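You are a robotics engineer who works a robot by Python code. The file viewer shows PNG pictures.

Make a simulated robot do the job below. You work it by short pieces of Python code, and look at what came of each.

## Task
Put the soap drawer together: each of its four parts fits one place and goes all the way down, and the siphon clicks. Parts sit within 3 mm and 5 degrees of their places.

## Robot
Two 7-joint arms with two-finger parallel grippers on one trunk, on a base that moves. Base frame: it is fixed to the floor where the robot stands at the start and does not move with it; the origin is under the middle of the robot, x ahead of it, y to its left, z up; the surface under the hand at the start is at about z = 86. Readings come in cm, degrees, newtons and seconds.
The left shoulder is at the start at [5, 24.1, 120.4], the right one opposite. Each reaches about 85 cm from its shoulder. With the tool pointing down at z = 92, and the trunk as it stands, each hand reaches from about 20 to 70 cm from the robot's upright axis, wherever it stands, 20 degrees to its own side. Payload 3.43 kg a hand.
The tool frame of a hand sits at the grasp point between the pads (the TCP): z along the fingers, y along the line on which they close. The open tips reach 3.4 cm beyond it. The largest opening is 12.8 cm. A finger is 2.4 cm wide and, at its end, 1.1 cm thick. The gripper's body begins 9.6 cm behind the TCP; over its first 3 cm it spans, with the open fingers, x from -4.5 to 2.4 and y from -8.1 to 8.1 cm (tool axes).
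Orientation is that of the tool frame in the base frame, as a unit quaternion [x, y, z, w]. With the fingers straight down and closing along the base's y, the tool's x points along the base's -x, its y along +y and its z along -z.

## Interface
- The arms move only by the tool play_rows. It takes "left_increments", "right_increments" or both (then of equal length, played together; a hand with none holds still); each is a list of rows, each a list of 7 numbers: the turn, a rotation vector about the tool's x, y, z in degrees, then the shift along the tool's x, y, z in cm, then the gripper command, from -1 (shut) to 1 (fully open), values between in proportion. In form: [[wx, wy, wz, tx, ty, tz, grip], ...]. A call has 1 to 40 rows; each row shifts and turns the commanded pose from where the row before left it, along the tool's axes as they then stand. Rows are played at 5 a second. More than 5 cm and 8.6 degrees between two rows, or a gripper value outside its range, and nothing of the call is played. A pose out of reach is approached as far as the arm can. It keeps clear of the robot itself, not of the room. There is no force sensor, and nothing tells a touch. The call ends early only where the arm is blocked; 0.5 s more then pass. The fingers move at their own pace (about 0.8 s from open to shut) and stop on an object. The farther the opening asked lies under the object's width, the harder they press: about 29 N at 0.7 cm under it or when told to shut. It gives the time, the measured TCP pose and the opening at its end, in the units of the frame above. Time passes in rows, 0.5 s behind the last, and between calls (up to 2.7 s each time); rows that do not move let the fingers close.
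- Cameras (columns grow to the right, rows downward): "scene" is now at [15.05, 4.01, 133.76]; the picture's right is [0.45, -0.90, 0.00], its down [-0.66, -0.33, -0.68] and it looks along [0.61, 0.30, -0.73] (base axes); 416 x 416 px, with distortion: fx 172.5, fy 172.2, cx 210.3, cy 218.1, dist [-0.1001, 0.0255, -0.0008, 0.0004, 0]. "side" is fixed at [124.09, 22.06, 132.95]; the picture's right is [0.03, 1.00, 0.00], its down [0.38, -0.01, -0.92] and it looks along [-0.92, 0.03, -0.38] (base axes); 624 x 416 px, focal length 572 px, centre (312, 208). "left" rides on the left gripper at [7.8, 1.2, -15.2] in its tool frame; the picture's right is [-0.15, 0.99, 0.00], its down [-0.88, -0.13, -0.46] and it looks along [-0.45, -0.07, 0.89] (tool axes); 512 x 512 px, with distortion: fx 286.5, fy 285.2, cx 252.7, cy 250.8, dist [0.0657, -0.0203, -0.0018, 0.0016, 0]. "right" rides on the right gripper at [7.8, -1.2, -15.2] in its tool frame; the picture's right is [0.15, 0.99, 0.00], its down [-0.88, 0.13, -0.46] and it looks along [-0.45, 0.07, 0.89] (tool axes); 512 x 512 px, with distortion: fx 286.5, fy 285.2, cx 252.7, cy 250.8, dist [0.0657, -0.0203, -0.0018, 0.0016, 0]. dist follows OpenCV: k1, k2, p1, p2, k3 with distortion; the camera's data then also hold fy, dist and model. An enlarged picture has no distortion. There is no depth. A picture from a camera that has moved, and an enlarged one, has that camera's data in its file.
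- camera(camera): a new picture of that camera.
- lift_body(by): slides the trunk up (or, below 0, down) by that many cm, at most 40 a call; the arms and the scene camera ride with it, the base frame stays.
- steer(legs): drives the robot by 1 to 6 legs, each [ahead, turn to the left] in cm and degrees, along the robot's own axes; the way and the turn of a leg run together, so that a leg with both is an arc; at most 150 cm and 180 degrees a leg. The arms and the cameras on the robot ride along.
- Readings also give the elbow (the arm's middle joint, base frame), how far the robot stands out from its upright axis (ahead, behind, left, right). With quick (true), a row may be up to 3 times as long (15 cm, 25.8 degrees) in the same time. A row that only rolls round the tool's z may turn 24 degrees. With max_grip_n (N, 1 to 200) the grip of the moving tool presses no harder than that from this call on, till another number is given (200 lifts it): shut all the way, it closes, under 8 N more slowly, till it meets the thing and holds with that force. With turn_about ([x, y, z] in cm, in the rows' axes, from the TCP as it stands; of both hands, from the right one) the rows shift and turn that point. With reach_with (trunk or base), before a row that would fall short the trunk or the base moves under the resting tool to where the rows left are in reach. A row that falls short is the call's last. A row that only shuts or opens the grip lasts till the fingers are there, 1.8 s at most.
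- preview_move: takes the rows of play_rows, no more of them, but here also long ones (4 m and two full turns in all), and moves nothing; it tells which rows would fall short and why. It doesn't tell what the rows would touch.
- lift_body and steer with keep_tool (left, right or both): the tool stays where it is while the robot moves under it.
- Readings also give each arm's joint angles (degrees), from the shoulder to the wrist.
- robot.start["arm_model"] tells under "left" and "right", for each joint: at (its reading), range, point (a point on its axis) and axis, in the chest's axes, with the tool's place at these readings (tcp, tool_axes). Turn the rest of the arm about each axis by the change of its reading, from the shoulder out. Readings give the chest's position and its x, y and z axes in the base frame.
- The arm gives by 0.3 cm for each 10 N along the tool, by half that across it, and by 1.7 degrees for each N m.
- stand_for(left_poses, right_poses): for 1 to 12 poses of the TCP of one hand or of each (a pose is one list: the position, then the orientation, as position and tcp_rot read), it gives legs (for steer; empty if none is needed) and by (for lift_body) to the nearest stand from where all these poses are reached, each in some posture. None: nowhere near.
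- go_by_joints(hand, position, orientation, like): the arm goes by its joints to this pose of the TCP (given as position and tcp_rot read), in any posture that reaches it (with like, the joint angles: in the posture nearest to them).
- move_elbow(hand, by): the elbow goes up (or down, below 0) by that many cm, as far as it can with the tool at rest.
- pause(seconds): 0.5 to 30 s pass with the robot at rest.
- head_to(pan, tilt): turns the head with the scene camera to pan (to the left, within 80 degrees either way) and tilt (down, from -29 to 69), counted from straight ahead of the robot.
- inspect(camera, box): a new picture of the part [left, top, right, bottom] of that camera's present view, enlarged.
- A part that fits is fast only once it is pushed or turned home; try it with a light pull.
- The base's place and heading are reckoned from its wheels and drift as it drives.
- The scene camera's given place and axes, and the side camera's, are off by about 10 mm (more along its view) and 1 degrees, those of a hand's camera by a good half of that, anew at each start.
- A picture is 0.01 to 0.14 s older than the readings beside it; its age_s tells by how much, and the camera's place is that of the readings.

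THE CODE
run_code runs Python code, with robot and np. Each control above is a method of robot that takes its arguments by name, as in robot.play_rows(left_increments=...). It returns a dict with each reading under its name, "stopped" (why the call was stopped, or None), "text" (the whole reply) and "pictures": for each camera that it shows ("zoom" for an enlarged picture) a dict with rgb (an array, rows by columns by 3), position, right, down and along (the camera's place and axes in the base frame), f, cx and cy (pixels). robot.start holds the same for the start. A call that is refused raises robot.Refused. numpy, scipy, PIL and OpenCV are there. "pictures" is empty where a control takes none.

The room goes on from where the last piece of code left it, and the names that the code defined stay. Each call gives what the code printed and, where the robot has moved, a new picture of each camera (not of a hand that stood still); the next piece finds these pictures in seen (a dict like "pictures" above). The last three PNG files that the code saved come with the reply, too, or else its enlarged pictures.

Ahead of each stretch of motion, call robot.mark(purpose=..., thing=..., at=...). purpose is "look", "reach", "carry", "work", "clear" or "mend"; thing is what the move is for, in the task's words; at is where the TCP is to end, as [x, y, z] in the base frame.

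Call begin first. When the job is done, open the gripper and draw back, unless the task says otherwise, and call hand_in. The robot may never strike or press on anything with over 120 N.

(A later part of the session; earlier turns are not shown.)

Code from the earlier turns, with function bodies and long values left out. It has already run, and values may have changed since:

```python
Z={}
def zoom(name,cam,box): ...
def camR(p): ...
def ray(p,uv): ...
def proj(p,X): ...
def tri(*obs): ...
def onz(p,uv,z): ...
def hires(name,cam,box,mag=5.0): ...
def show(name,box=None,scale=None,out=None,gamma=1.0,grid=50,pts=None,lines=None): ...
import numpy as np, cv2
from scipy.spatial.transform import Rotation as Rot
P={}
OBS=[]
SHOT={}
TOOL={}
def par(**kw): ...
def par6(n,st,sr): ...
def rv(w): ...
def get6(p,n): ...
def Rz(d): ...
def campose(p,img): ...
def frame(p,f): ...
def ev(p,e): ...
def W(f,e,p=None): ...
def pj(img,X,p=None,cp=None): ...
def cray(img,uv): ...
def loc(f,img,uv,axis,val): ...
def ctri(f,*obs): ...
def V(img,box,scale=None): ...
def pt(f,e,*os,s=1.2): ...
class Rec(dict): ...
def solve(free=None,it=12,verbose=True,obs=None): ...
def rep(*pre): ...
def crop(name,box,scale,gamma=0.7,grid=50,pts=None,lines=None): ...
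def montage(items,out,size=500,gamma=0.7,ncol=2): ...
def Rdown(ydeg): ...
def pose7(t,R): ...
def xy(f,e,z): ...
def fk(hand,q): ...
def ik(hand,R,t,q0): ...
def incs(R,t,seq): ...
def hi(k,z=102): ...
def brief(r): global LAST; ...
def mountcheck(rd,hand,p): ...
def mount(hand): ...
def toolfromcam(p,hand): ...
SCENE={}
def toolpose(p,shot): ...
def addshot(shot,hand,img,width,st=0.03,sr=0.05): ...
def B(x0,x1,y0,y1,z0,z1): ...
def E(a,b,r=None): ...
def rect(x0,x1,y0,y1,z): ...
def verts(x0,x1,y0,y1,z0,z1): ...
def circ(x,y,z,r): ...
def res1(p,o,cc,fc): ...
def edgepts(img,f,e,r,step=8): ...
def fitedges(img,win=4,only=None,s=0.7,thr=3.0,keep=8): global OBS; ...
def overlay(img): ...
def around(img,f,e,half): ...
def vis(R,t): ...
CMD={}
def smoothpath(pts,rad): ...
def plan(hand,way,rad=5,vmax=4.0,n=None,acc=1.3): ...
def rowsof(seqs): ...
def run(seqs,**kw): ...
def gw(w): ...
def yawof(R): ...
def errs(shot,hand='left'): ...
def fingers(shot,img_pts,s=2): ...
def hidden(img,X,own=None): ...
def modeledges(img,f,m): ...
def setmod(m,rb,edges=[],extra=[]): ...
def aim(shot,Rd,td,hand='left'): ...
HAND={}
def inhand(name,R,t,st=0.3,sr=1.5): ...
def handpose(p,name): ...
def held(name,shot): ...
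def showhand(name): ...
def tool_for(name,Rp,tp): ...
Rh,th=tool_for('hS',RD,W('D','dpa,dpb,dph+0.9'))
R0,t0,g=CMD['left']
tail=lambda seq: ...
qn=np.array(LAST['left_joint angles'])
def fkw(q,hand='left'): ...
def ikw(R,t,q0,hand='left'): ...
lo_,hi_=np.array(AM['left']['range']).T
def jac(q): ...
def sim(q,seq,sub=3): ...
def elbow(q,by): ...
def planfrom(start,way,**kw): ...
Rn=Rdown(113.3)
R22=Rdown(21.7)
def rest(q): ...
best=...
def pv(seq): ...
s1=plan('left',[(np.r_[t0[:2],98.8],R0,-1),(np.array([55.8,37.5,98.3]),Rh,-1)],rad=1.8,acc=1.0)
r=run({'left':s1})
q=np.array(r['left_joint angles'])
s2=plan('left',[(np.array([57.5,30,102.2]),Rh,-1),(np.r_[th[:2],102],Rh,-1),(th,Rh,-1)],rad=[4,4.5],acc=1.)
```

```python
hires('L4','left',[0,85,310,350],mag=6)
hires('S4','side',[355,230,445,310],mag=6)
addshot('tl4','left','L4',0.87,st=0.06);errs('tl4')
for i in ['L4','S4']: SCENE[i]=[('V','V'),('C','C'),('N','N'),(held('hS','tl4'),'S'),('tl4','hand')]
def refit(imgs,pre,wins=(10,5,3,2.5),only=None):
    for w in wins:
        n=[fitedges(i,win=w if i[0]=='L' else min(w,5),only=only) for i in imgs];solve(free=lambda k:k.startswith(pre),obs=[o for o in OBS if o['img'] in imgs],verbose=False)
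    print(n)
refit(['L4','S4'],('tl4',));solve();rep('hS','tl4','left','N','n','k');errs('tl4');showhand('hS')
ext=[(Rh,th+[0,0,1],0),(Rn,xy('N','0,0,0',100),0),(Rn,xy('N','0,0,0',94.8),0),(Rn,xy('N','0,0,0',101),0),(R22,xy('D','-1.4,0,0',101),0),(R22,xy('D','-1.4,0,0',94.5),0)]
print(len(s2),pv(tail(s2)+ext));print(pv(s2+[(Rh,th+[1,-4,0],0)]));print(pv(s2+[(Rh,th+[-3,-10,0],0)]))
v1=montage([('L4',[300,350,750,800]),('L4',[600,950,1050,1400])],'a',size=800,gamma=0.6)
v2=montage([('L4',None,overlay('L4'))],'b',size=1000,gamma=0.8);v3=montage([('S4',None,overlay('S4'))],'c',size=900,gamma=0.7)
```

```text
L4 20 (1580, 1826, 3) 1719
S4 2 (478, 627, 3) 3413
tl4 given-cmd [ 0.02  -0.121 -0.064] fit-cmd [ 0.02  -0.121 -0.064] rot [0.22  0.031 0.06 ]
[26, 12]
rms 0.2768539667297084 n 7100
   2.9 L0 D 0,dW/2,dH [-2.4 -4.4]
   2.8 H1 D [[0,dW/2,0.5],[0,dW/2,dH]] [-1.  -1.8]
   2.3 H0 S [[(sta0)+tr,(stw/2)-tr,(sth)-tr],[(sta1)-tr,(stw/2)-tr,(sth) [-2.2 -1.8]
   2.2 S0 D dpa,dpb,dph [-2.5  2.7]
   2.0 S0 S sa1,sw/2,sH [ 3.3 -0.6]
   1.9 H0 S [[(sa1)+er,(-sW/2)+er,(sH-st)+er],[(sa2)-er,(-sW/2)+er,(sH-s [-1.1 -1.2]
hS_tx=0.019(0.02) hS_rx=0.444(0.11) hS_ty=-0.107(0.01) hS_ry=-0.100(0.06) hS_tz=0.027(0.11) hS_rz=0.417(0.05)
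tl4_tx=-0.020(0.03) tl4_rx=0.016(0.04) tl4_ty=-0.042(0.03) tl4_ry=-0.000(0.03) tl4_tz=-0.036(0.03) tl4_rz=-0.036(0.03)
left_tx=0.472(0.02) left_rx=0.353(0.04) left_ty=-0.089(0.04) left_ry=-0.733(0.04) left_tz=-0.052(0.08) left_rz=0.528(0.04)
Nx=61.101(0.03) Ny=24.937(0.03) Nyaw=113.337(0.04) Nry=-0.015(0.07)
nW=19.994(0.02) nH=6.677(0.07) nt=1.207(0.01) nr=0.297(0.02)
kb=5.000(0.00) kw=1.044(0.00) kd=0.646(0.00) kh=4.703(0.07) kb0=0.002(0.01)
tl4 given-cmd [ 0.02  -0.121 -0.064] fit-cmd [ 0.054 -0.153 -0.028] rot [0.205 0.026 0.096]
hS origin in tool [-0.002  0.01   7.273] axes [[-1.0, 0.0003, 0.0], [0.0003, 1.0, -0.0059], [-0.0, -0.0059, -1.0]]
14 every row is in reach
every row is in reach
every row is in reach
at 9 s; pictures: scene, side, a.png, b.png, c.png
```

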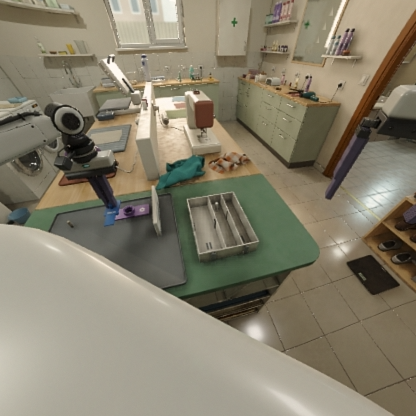

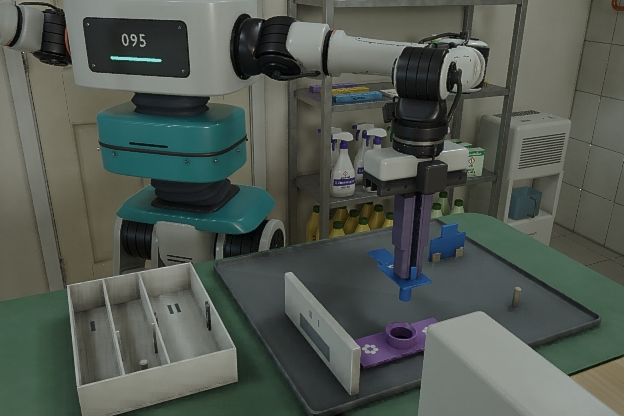

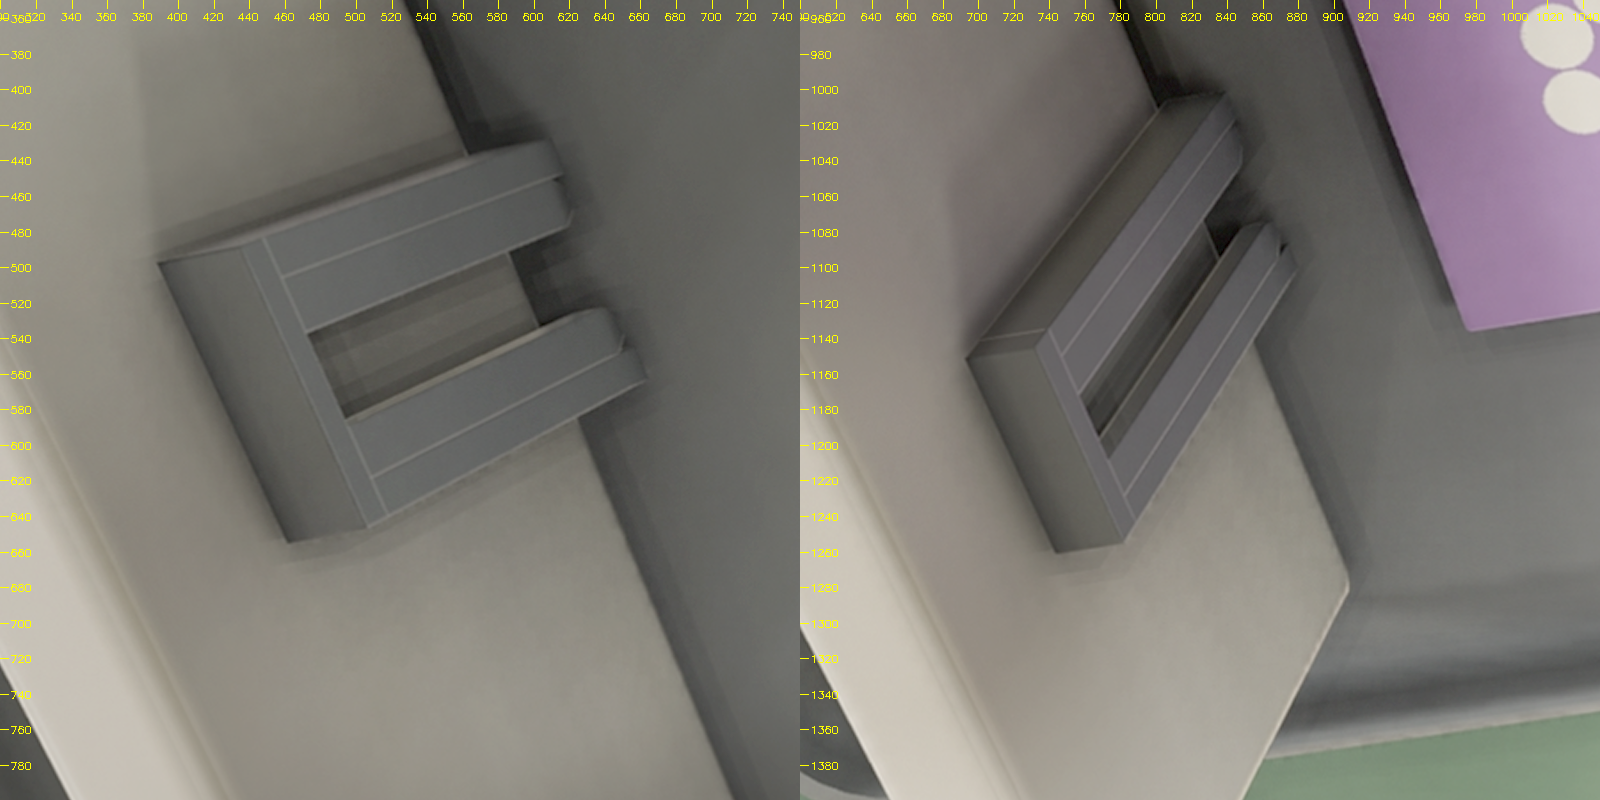

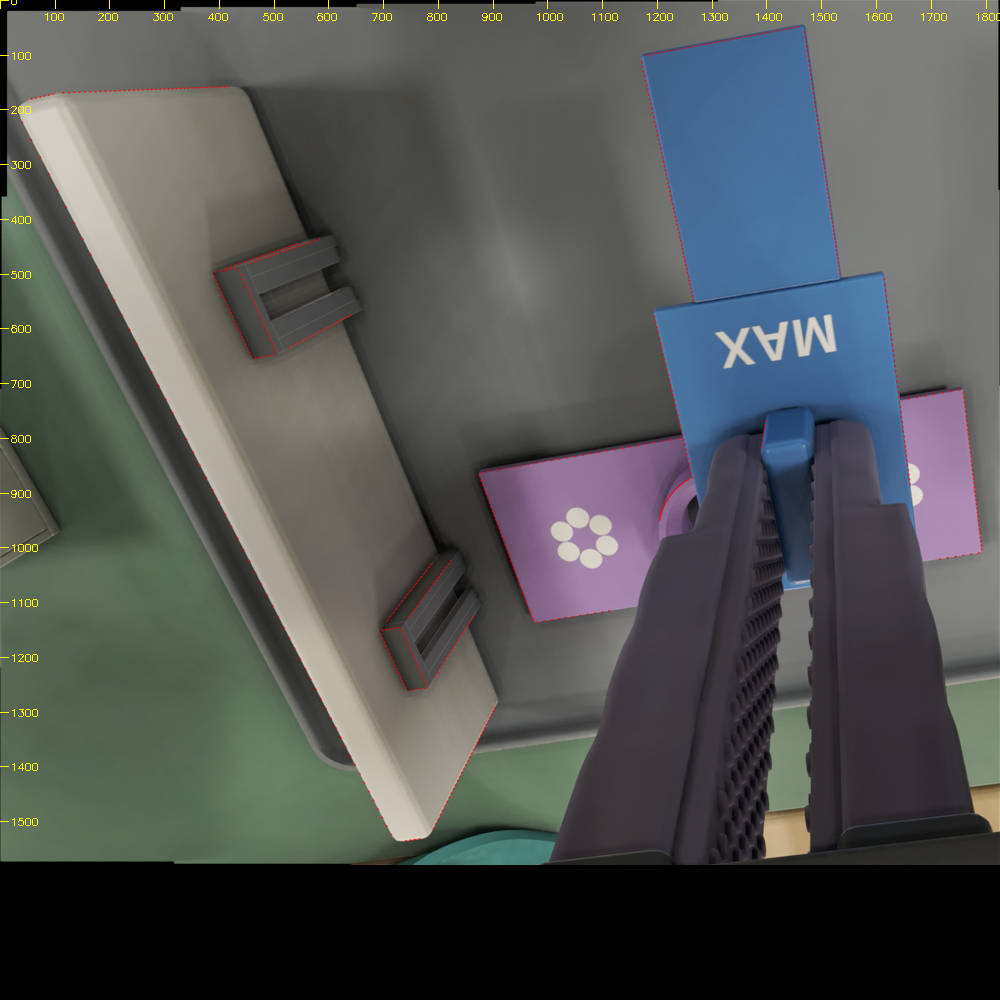

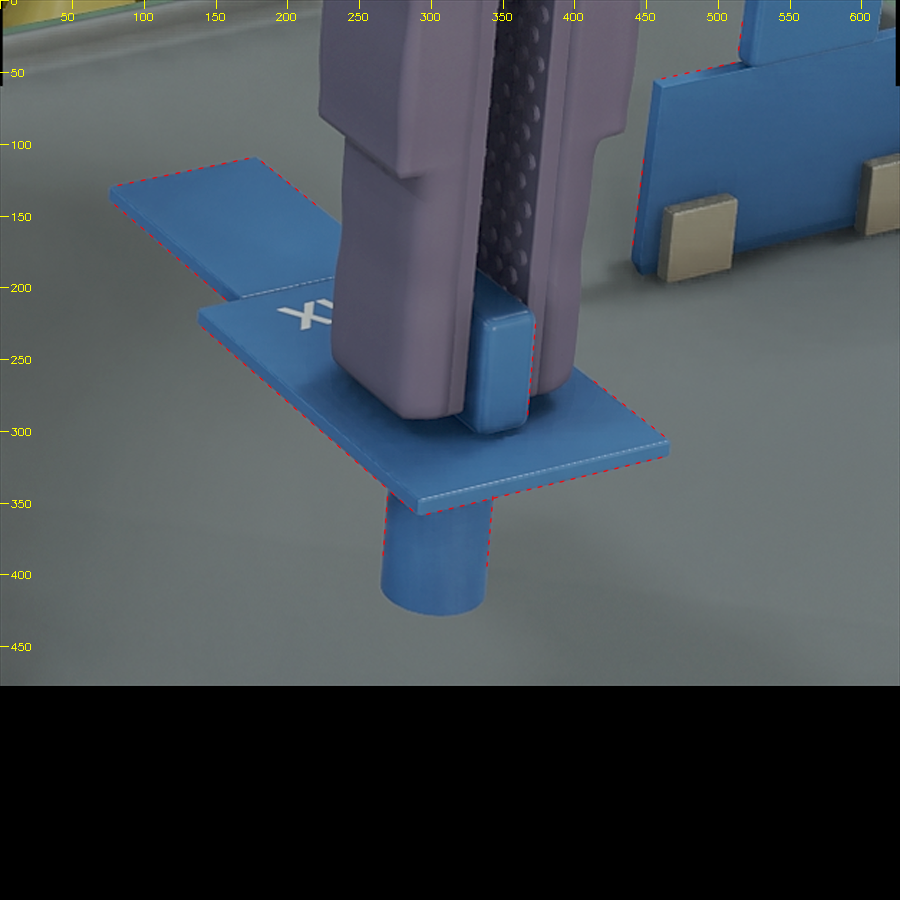

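```python
RD,tD=frame(P,'D')
Rh,th=tool_for('hS',RD,W('D','dpa,dpb,dH+0.4'))
s2=plan('left',[(np.array([57.3,32,102.8]),Rh,-1),(np.r_[th[:2],102.3],Rh,-1),(th,Rh,-1)],rad=[3,4.0],acc=0.9,vmax=3.6)
a_=pv(s2);b_=pv(tail(s2)+ext);c_=pv(s2+[(Rh,th+[-3,-10,0],0)]);print(len(s2),th,a_,b_,c_)
print(np.array([s[1] for s in s2]).round(1))
if a_==b_==c_=='every row is in reach':
    robot.mark(purpose='carry',thing='siphon',at=[float(v) for v in th])
    r=run({'left':s2});print(r['left_elbow'])
```

```text
15 [67.399  3.652 98.649] every row is in reach every row is in reach every row is in reach
[[ 55.9  37.1  98.6]
 [ 56.2  36.   99.5]
 [ 56.7  34.3 100.9]
 [ 57.5  31.6 102.4]
 [ 58.6  28.3 102.7]
 [ 59.8  24.9 102.7]
 [ 61.   21.6 102.6]
 [ 62.2  18.2 102.6]
 [ 63.4  14.9 102.5]
 [ 64.6  11.6 102.4]
 [ 65.8   8.2 102.4]
 [ 66.8   5.4 101.9]
 [ 67.3   3.9 100.4]
 [ 67.4   3.7  99.1]
 [ 67.4   3.7  98.6]]
stopped: None clock 14.1 chest [5.92, -0.92, 120.36]
left cmd [67.399  3.652 98.649] read [67.36, 3.43, 98.48] w 0.87 q [81.2, 33.6, -71.2, 72.0, 78.7, -100.3, 76.2]
[48.57, 26.64, 116.99]
at 14 s; pictures: scene, left, side
```

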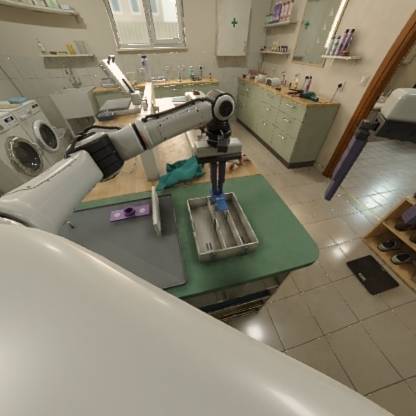

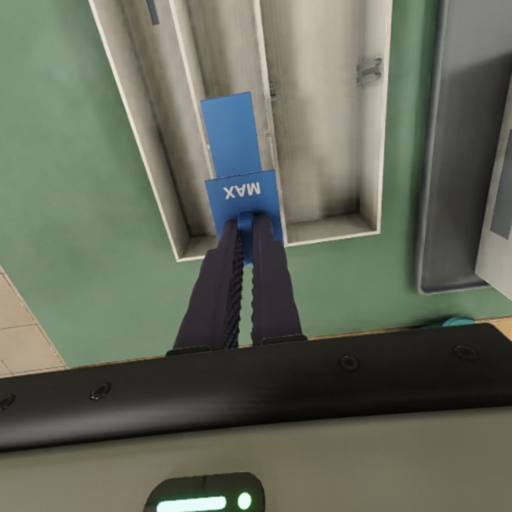

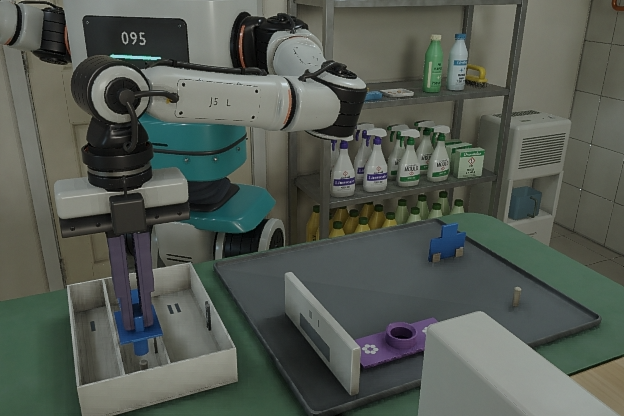

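```python
hires('L5','left',[85,0,400,270],mag=6)
hires('S5','side',[65,275,240,410],mag=6)
hires('R5','right',[400,140,512,300],mag=6)
hires('H5','scene',[183,188,262,265],mag=6)
addshot('tl5','left','L5',0.87,st=0.06);addshot('tr5','right','R5',12.8,st=0.06);errs('tl5')
par6('th5',0.04,0.04);TOOL['th5']=(np.eye(3),np.array(Z['H5']['position']));SHOT['H5']='th5'
I5=['L5','S5','R5','H5']
for i in I5: SCENE[i]=[('D','D'),(held('hS','tl5'),'S'),('tl5','hand'),('tr5','hand')]
refit(I5,('tl5','tr5','th5'),wins=(14,8,4,3,2.5));solve();rep('hS','tl5','tr5','left','D','d');errs('tl5');showhand('hS')
def rel(f,g,e='0,0,0'):
    R,t=frame(P,f);Rg,tg=frame(P,g);return (W(f,e)-tg)@Rg,Rot.from_matrix(Rg.T@R).as_rotvec(degrees=True)
print('siphon in drawer',*rel('hS@tl5','D'),'post',P['dpa'],P['dpb'],P['dph'],'mid',(P['db1']+P['db2'])/2)
v1=montage([('L5',None,overlay('L5'))],'a',size=1100,gamma=0.8)
v2=montage([('S5',around('S5','D','dpa,dpb,6',200),overlay('S5')),('R5',around('R5','D','dpa,dpb,6',220),overlay('R5'))],'b',size=800,gamma=0.7)
```

```text
L5 20 (1604, 1896, 3) 1742
S5 6 (803, 1045, 3) 3396
R5 6 (961, 668, 3) 1754
H5 4 (462, 474, 3) 1013
tl5 given-cmd [-0.075 -0.092 -0.083] fit-cmd [-0.075 -0.092 -0.083] rot [-0.099 -0.009 -0.184]
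[19, 37, 27, 31]
rms 0.2827838766462185 n 9217
   2.9 L0 D 0,dW/2,dH [-2.3 -4.3]
   2.9 H1 D [[0,dW/2,0.5],[0,dW/2,dH]] [-1.1 -1.8]
   2.3 H0 S [[(sta0)+tr,(stw/2)-tr,(sth)-tr],[(sta1)-tr,(stw/2)-tr,(sth) [-2.1 -1.7]
   2.2 S0 D dpa,dpb,dph [-2.4  2.8]
   2.1 S0 S sa1,sw/2,sH [ 3.5 -0.6]
   2.0 H5 D [[0,dW/2,0.5],[0,dW/2,dH]] [-1.4 -2. ]
hS_tx=0.021(0.01) hS_rx=0.216(0.08) hS_ty=-0.122(0.01) hS_ry=-0.130(0.05) hS_tz=0.022(0.11) hS_rz=0.385(0.05)
tl5_tx=-0.027(0.03) tl5_rx=0.026(0.03) tl5_ty=0.020(0.03) tl5_ry=0.003(0.03) tl5_tz=-0.017(0.02) tl5_rz=-0.005(0.03)
tr5_tx=-0.010(0.03) tr5_rx=0.063(0.04) tr5_ty=-0.029(0.03) tr5_ry=0.041(0.03) tr5_tz=0.034(0.03) tr5_rz=0.039(0.03)
left_tx=0.471(0.01) left_rx=0.359(0.03) left_ty=-0.085(0.04) left_ry=-0.729(0.03) left_tz=-0.062(0.08) left_rz=0.532(0.04)
Dx=47.817(0.03) Dy=-2.548(0.02) Dz=86.080(0.11) Dyaw=21.699(0.04)
dL=23.968(0.02) dW=17.987(0.01) dH=4.902(0.05) dt=0.285(0.00) db1=-4.052(0.00) db2=1.055(0.00) dfl=0.360(0.05) dpa=20.481(0.02) dpb=-1.516(0.00) dph=3.645(0.06) dra=14.744(0.02) drw=0.217(0.01) drh=4.901(0.05) drift_tx=0.032(0.05) drift_rx=-0.012(0.02) drift_ty=0.050(0.05) drift_ry=0.002(0.02) drift_tz=-0.011(0.02) drift_rz=-0.426(0.03) dpr=0.496(0.00) dpr2=0.400(-1.00)
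tl5 given-cmd [-0.075 -0.092 -0.083] fit-cmd [-0.058 -0.063 -0.066] rot [-0.125 -0.016 -0.179]
hS origin in tool [-0.004 -0.004  7.278] axes [[-1.0, -0.0003, -0.0005], [-0.0003, 1.0, -0.0019], [0.0005, -0.0019, -1.0]]
siphon in drawer [20.409 -1.58   5.225] [-0.349  0.003 -0.203] post 20.481453358867054 -1.515882894937185 3.6451658330711045 mid -1.4984675139275816
at 14 s; pictures: a.png, b.png
```

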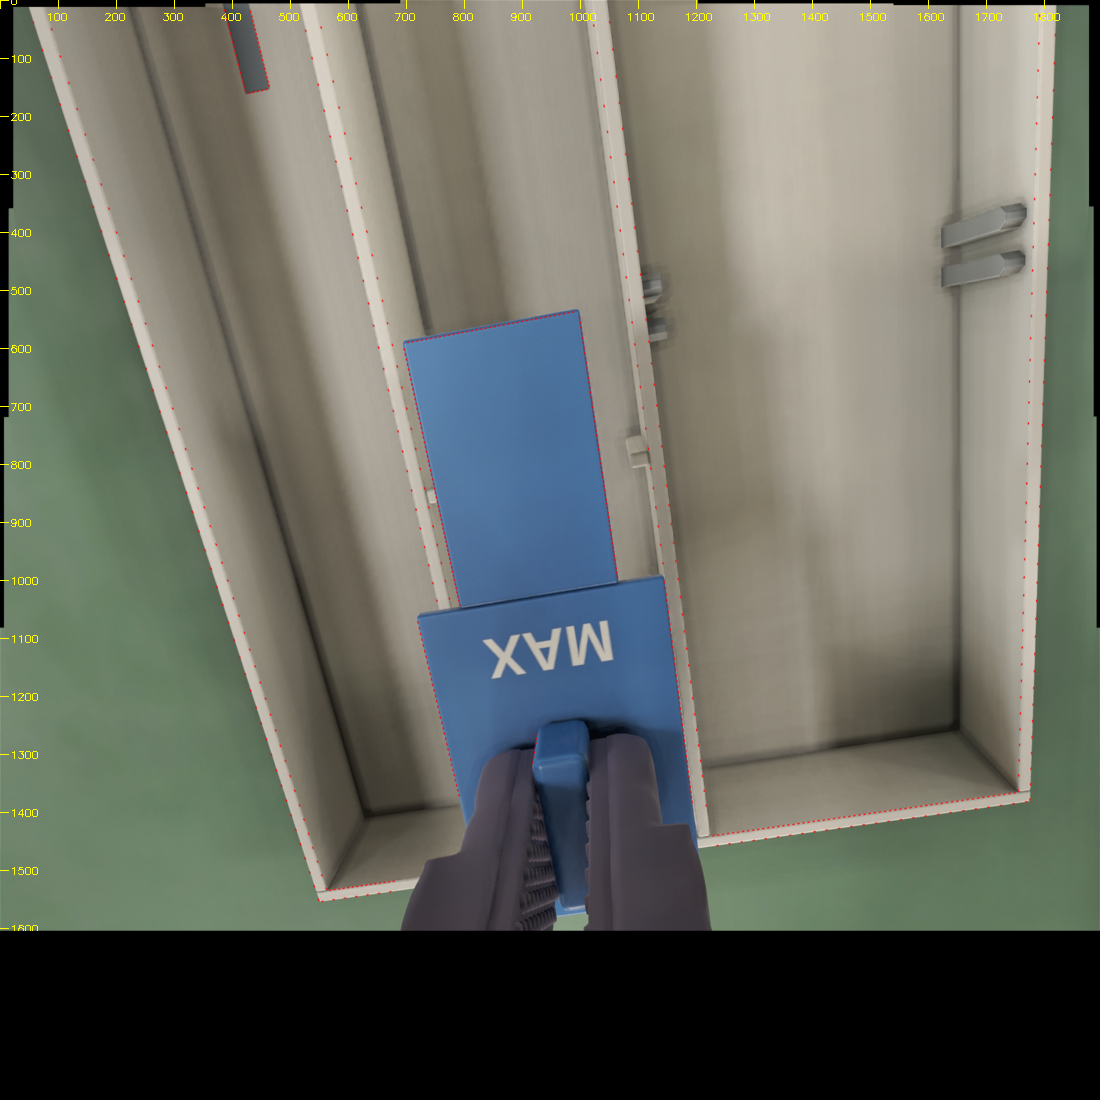

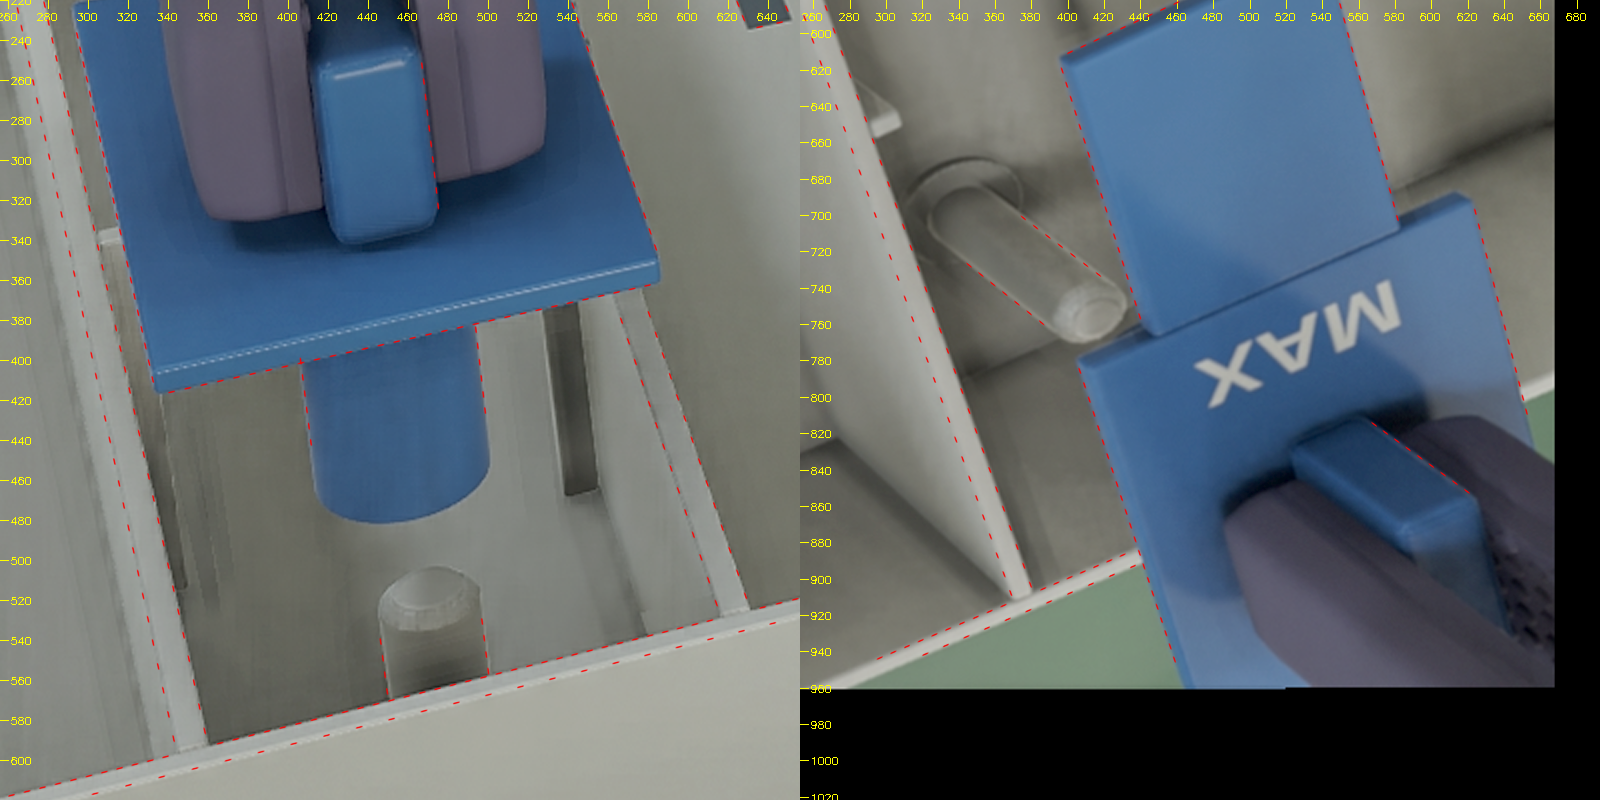

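```python
RD,tD=frame(P,'D')
def siphon_cmd(shot,z):
    Rd,td=tool_for('hS',RD,W('D',f'dpa,-1.505,{z}'));return aim(shot,Rd,td)
tA,RA=siphon_cmd('tl5',4.2);tB,RB=siphon_cmd('tl5',2.7)
seq=plan('left',[(tA,RA,-1),(tB,RB,-1)],rad=0.3,vmax=0.7,acc=0.5);print(len(seq),tB)
robot.mark(purpose='carry',thing='siphon',at=[float(v) for v in siphon_cmd('tl5',0.5)[0]])
r=run({'left':seq})
def quick(n,boxes,hand_w,scene,wins=(8,4,2.5),pre=()):
    imgs=[]
    for c,b in boxes.items():
        nm={'left':'L','side':'S','right':'R','scene':'H'}[c]+str(n);hires(nm,c,b,mag=6);imgs.append(nm)
    addshot(f'tl{n}','left',f'L{n}',hand_w,st=0.06)
    sc=[(held(f,f'tl{n}') if f in HAND else f,m) for f,m in scene]+[(f'tl{n}','hand')]
    if f'R{n}' in imgs: addshot(f'tr{n}','right',f'R{n}',12.8,st=0.06);sc+=[(f'tr{n}','hand')]
    if f'H{n}' in imgs: par6(f'th{n}',0.04,0.04);TOOL[f'th{n}']=(np.eye(3),np.array(Z[f'H{n}']['position']));SHOT[f'H{n}']=f'th{n}'
    for i in imgs: SCENE[i]=sc
    refit(imgs,(f'tl{n}_',f'tr{n}_',f'th{n}_')+tuple(pre),wins=wins);errs(f'tl{n}')
    for i in imgs: print(i,'rms px',np.sqrt(np.mean(np.concatenate([res1(P,o,{},{})*o['s'] for o in OBS if o['img']==i] or [np.zeros(1)])**2)).round(2),end='; ')
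    print();return imgs
quick(6,{'left':[130,60,330,280],'side':[95,300,200,400]},0.87,[('D','D'),('hS','S')])
print('siphon in drawer',*rel('hS@tl6','D'))
v2=montage([('L6',None,overlay('L6')),('S6',None,overlay('S6'))],'b',size=800,gamma=0.7)
```

```text
5 [67.454  3.707 96.124]
stopped: None clock 15.5 chest [5.92, -0.91, 120.36]
left cmd [67.454  3.707 96.124] read [67.51, 3.61, 95.99] w 0.87 q [78.8, 33.3, -71.8, 71.5, 77.2, -98.1, 76.0]
L6 9 (1312, 1206, 3) 1730
S6 4 (598, 633, 3) 3413
[13, 23]
tl6 given-cmd [-0.017 -0.137 -0.054] fit-cmd [-0.028 -0.103 -0.081] rot [-0.121 -0.047 -0.129]
L6 rms px 0.76; S6 rms px 0.59; 
siphon in drawer [20.499 -1.555  2.686] [-0.008 -0.031  0.049]
at 16 s; pictures: scene, left, side, b.png
```

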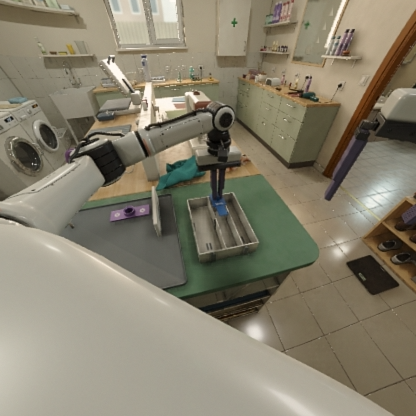

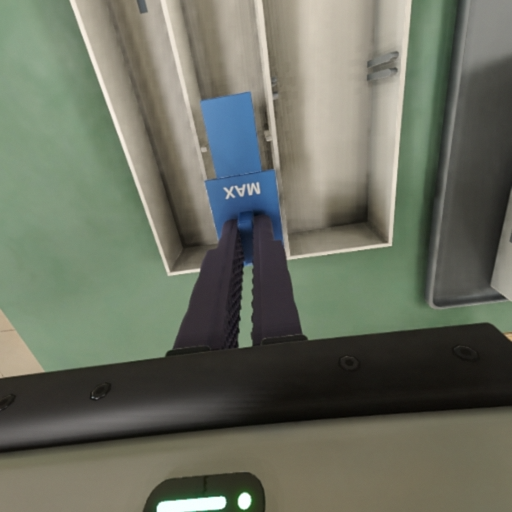

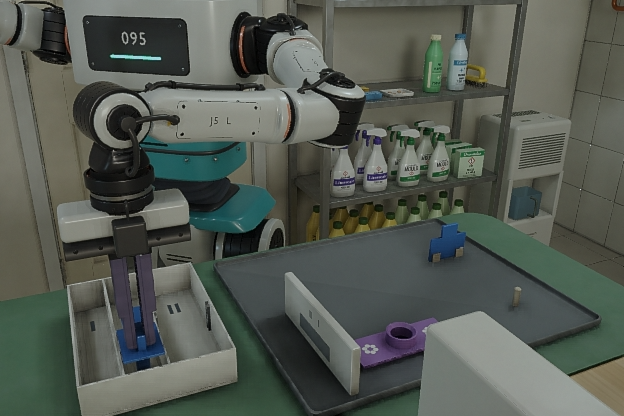

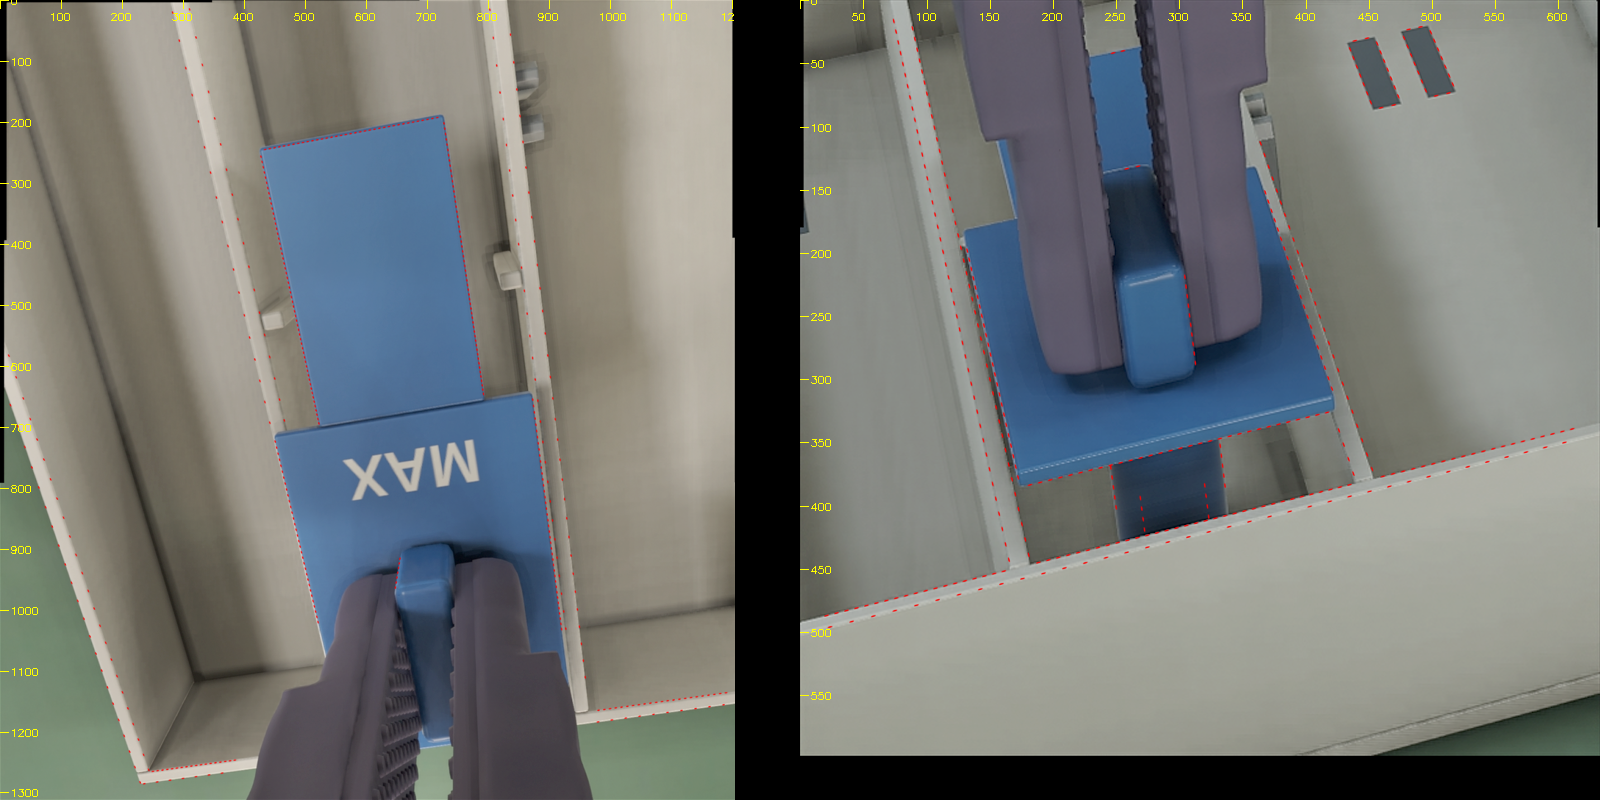

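```python
tA,RA=siphon_cmd('tl6',2.1);tB,RB=siphon_cmd('tl6',0.95)
seq=plan('left',[(tA,RA,-1),(tB,RB,-1)],rad=0.2,vmax=0.6,acc=0.5);print(len(seq),tB)
r=run({'left':seq})
quick(7,{'left':[130,60,330,280],'side':[95,300,200,400]},0.87,[('D','D'),('hS','S')])
print('siphon in drawer',*rel('hS@tl7','D'))
v2=montage([('L7',None,overlay('L7')),('S7',None,overlay('S7'))],'b',size=800,gamma=0.7)
```

```text
4 [67.424  3.747 94.389]
stopped: None clock 16.6 chest [5.91, -0.92, 120.36]
left cmd [67.424  3.747 94.389] read [67.55, 3.52, 94.48] w 0.87 q [77.1, 33.3, -72.1, 71.4, 76.3, -96.4, 75.9]
L7 9 (1312, 1206, 3) 1730
S7 4 (598, 633, 3) 3413
[12, 19]
tl7 given-cmd [ 0.076 -0.113 -0.001] fit-cmd [-0.01  -0.146 -0.006] rot [-0.113 -0.012 -0.055]
L7 rms px 0.97; S7 rms px 0.58; 
siphon in drawer [20.478 -1.548  1.025] [0.021 0.03  0.074]
at 17 s; pictures: scene, left, side, b.png
```

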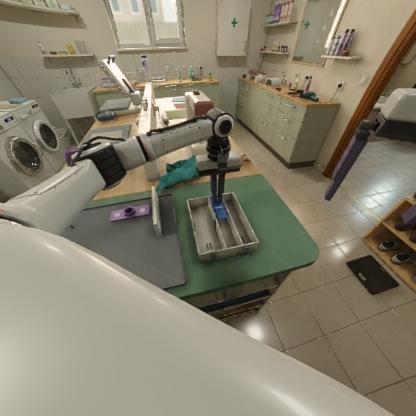

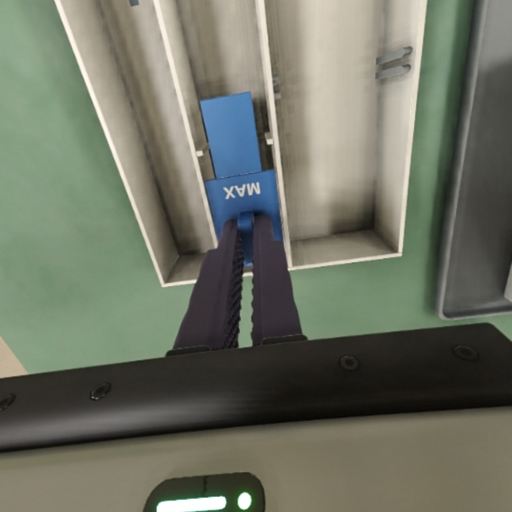

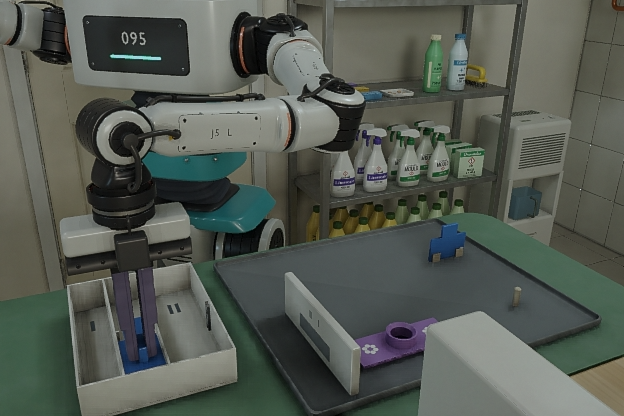

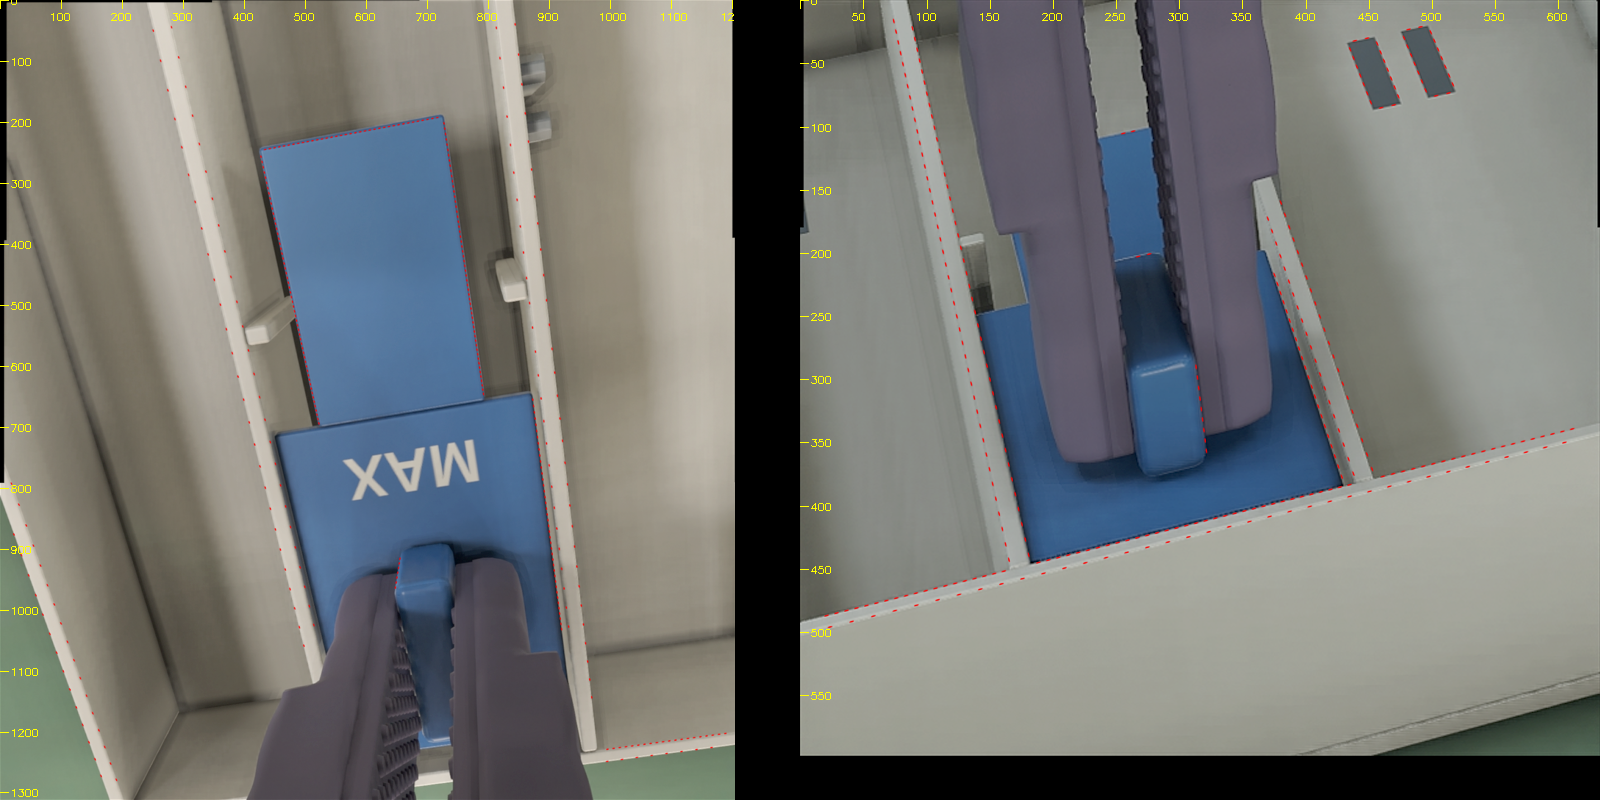

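```python
R7,t7,_=CMD['left']
seq=[(R7,t7-[0,0,d],-1) for d in (0.3,0.65,1.0,1.3)]
robot.mark(purpose='work',thing='siphon',at=[float(v) for v in t7-[0,0,0.6]])
r=run({'left':seq})
inhand('hS8',*handpose(P,'hS'),st=0.1,sr=0.7)
quick(8,{'left':[130,60,330,280],'side':[95,300,200,400],'scene':[183,188,262,265]},0.87,[('D','D'),('hS8','S')],pre=('hS8',),wins=(10,6,3,2.5))
print('siphon in drawer',*rel('hS8@tl8','D'));rep('hS8')
v2=montage([('L8',None,overlay('L8')),('S8',None,overlay('S8'))],'b',size=800,gamma=0.7)
```

```text
stopped: None clock 17.6 chest [5.77, -0.85, 120.49]
left cmd [67.424  3.747 93.089] read [67.39, 3.55, 93.93] w 0.87 q [76.6, 33.2, -72.0, 71.0, 76.0, -96.0, 75.6]
L8 9 (1312, 1206, 3) 1730
S8 4 (598, 633, 3) 3413
H8 4 (462, 474, 3) 1013
[11, 20, 28]
tl8 given-cmd [-0.04  -0.118  0.912] fit-cmd [-0.017 -0.092  0.896] rot [-0.176 -0.151  0.017]
L8 rms px 0.49; S8 rms px 0.95; H8 rms px 0.36; 
siphon in drawer [20.449 -1.499  0.641] [-0.066  0.28   0.246]
hS8_tx=-0.056(0.01) hS8_rx=0.024(0.17) hS8_ty=0.011(0.01) hS8_ry=0.356(0.12) hS8_tz=0.014(0.02) hS8_rz=0.099(0.05)
at 18 s; pictures: scene, left, side, b.png
```

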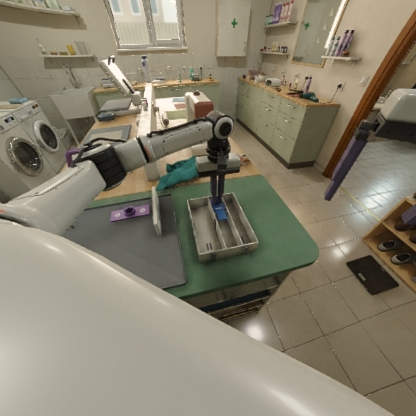

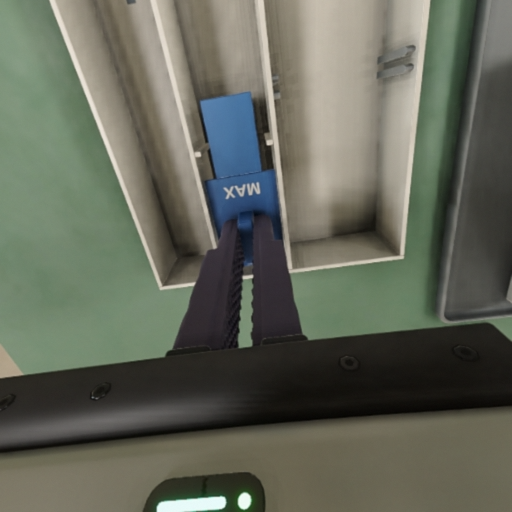

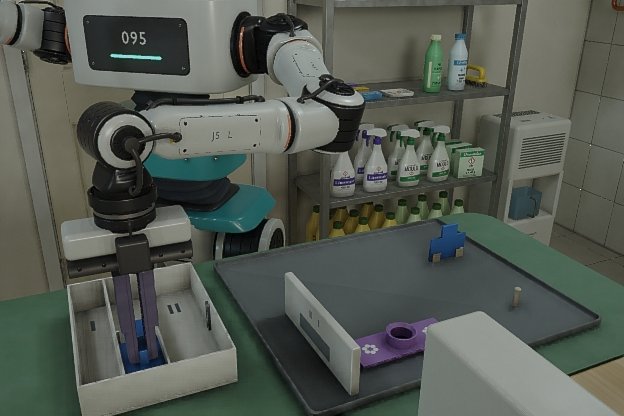

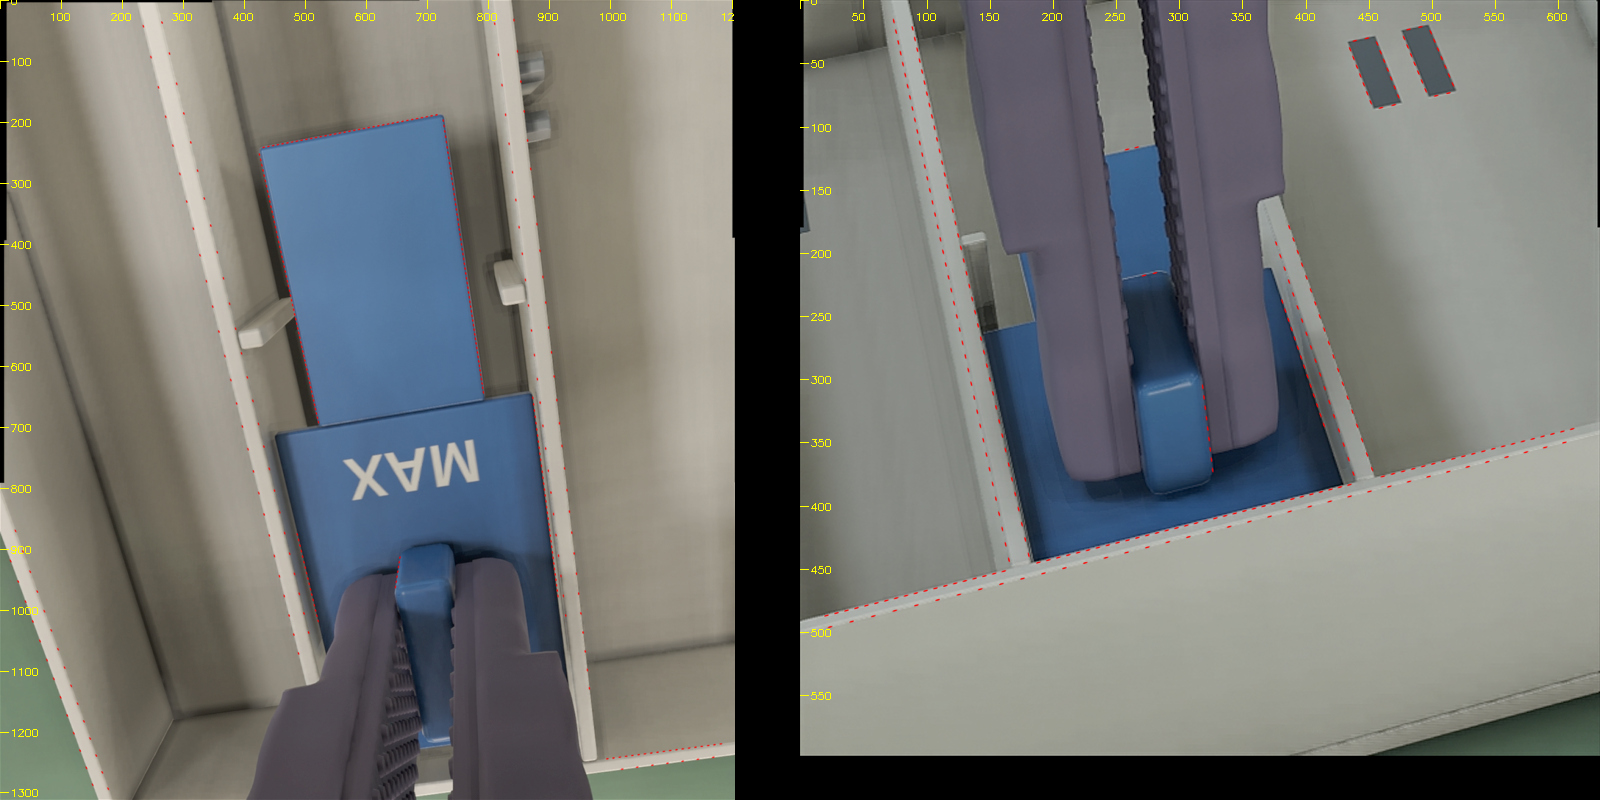

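```python
def circlines(img,f,c,r,col):
    a=np.arange(0,361,10)*np.pi/180;X=W(f,np.array(c)+r*np.c_[np.cos(a),np.sin(a),0*a]);u=pj(img,X);return [(u[i],u[i]+(u[i+1]-u[i])*0.4,col) for i in range(len(u)-1)]
it=[]
for img,h in [('R5',60),('R0',55),('H1',35)]:
    L=circlines(img,'D',[P['dpa'],P['dpb'],0.62],0.85,(255,0,0))+circlines(img,'D',[P['dpa'],P['dpb'],0.32],0.85,(0,255,0))
    it+=[(img,around(img,'D','dpa,dpb,0.8',h)),(img,around(img,'D','dpa,dpb,0.8',h),dict(lines=L))]
montage(it,'a',size=450,gamma=0.7)
montage([(i,around(i,f,'0,0,0.5',70),dict(lines=circlines(i,f,[0,0,0],P['str_'],(255,0,0)))) for i,f in [('S4','hS@tl4'),('S5','hS@tl5')]],'b',size=500);
```

```text
at 18 s; pictures: a.png, b.png
```

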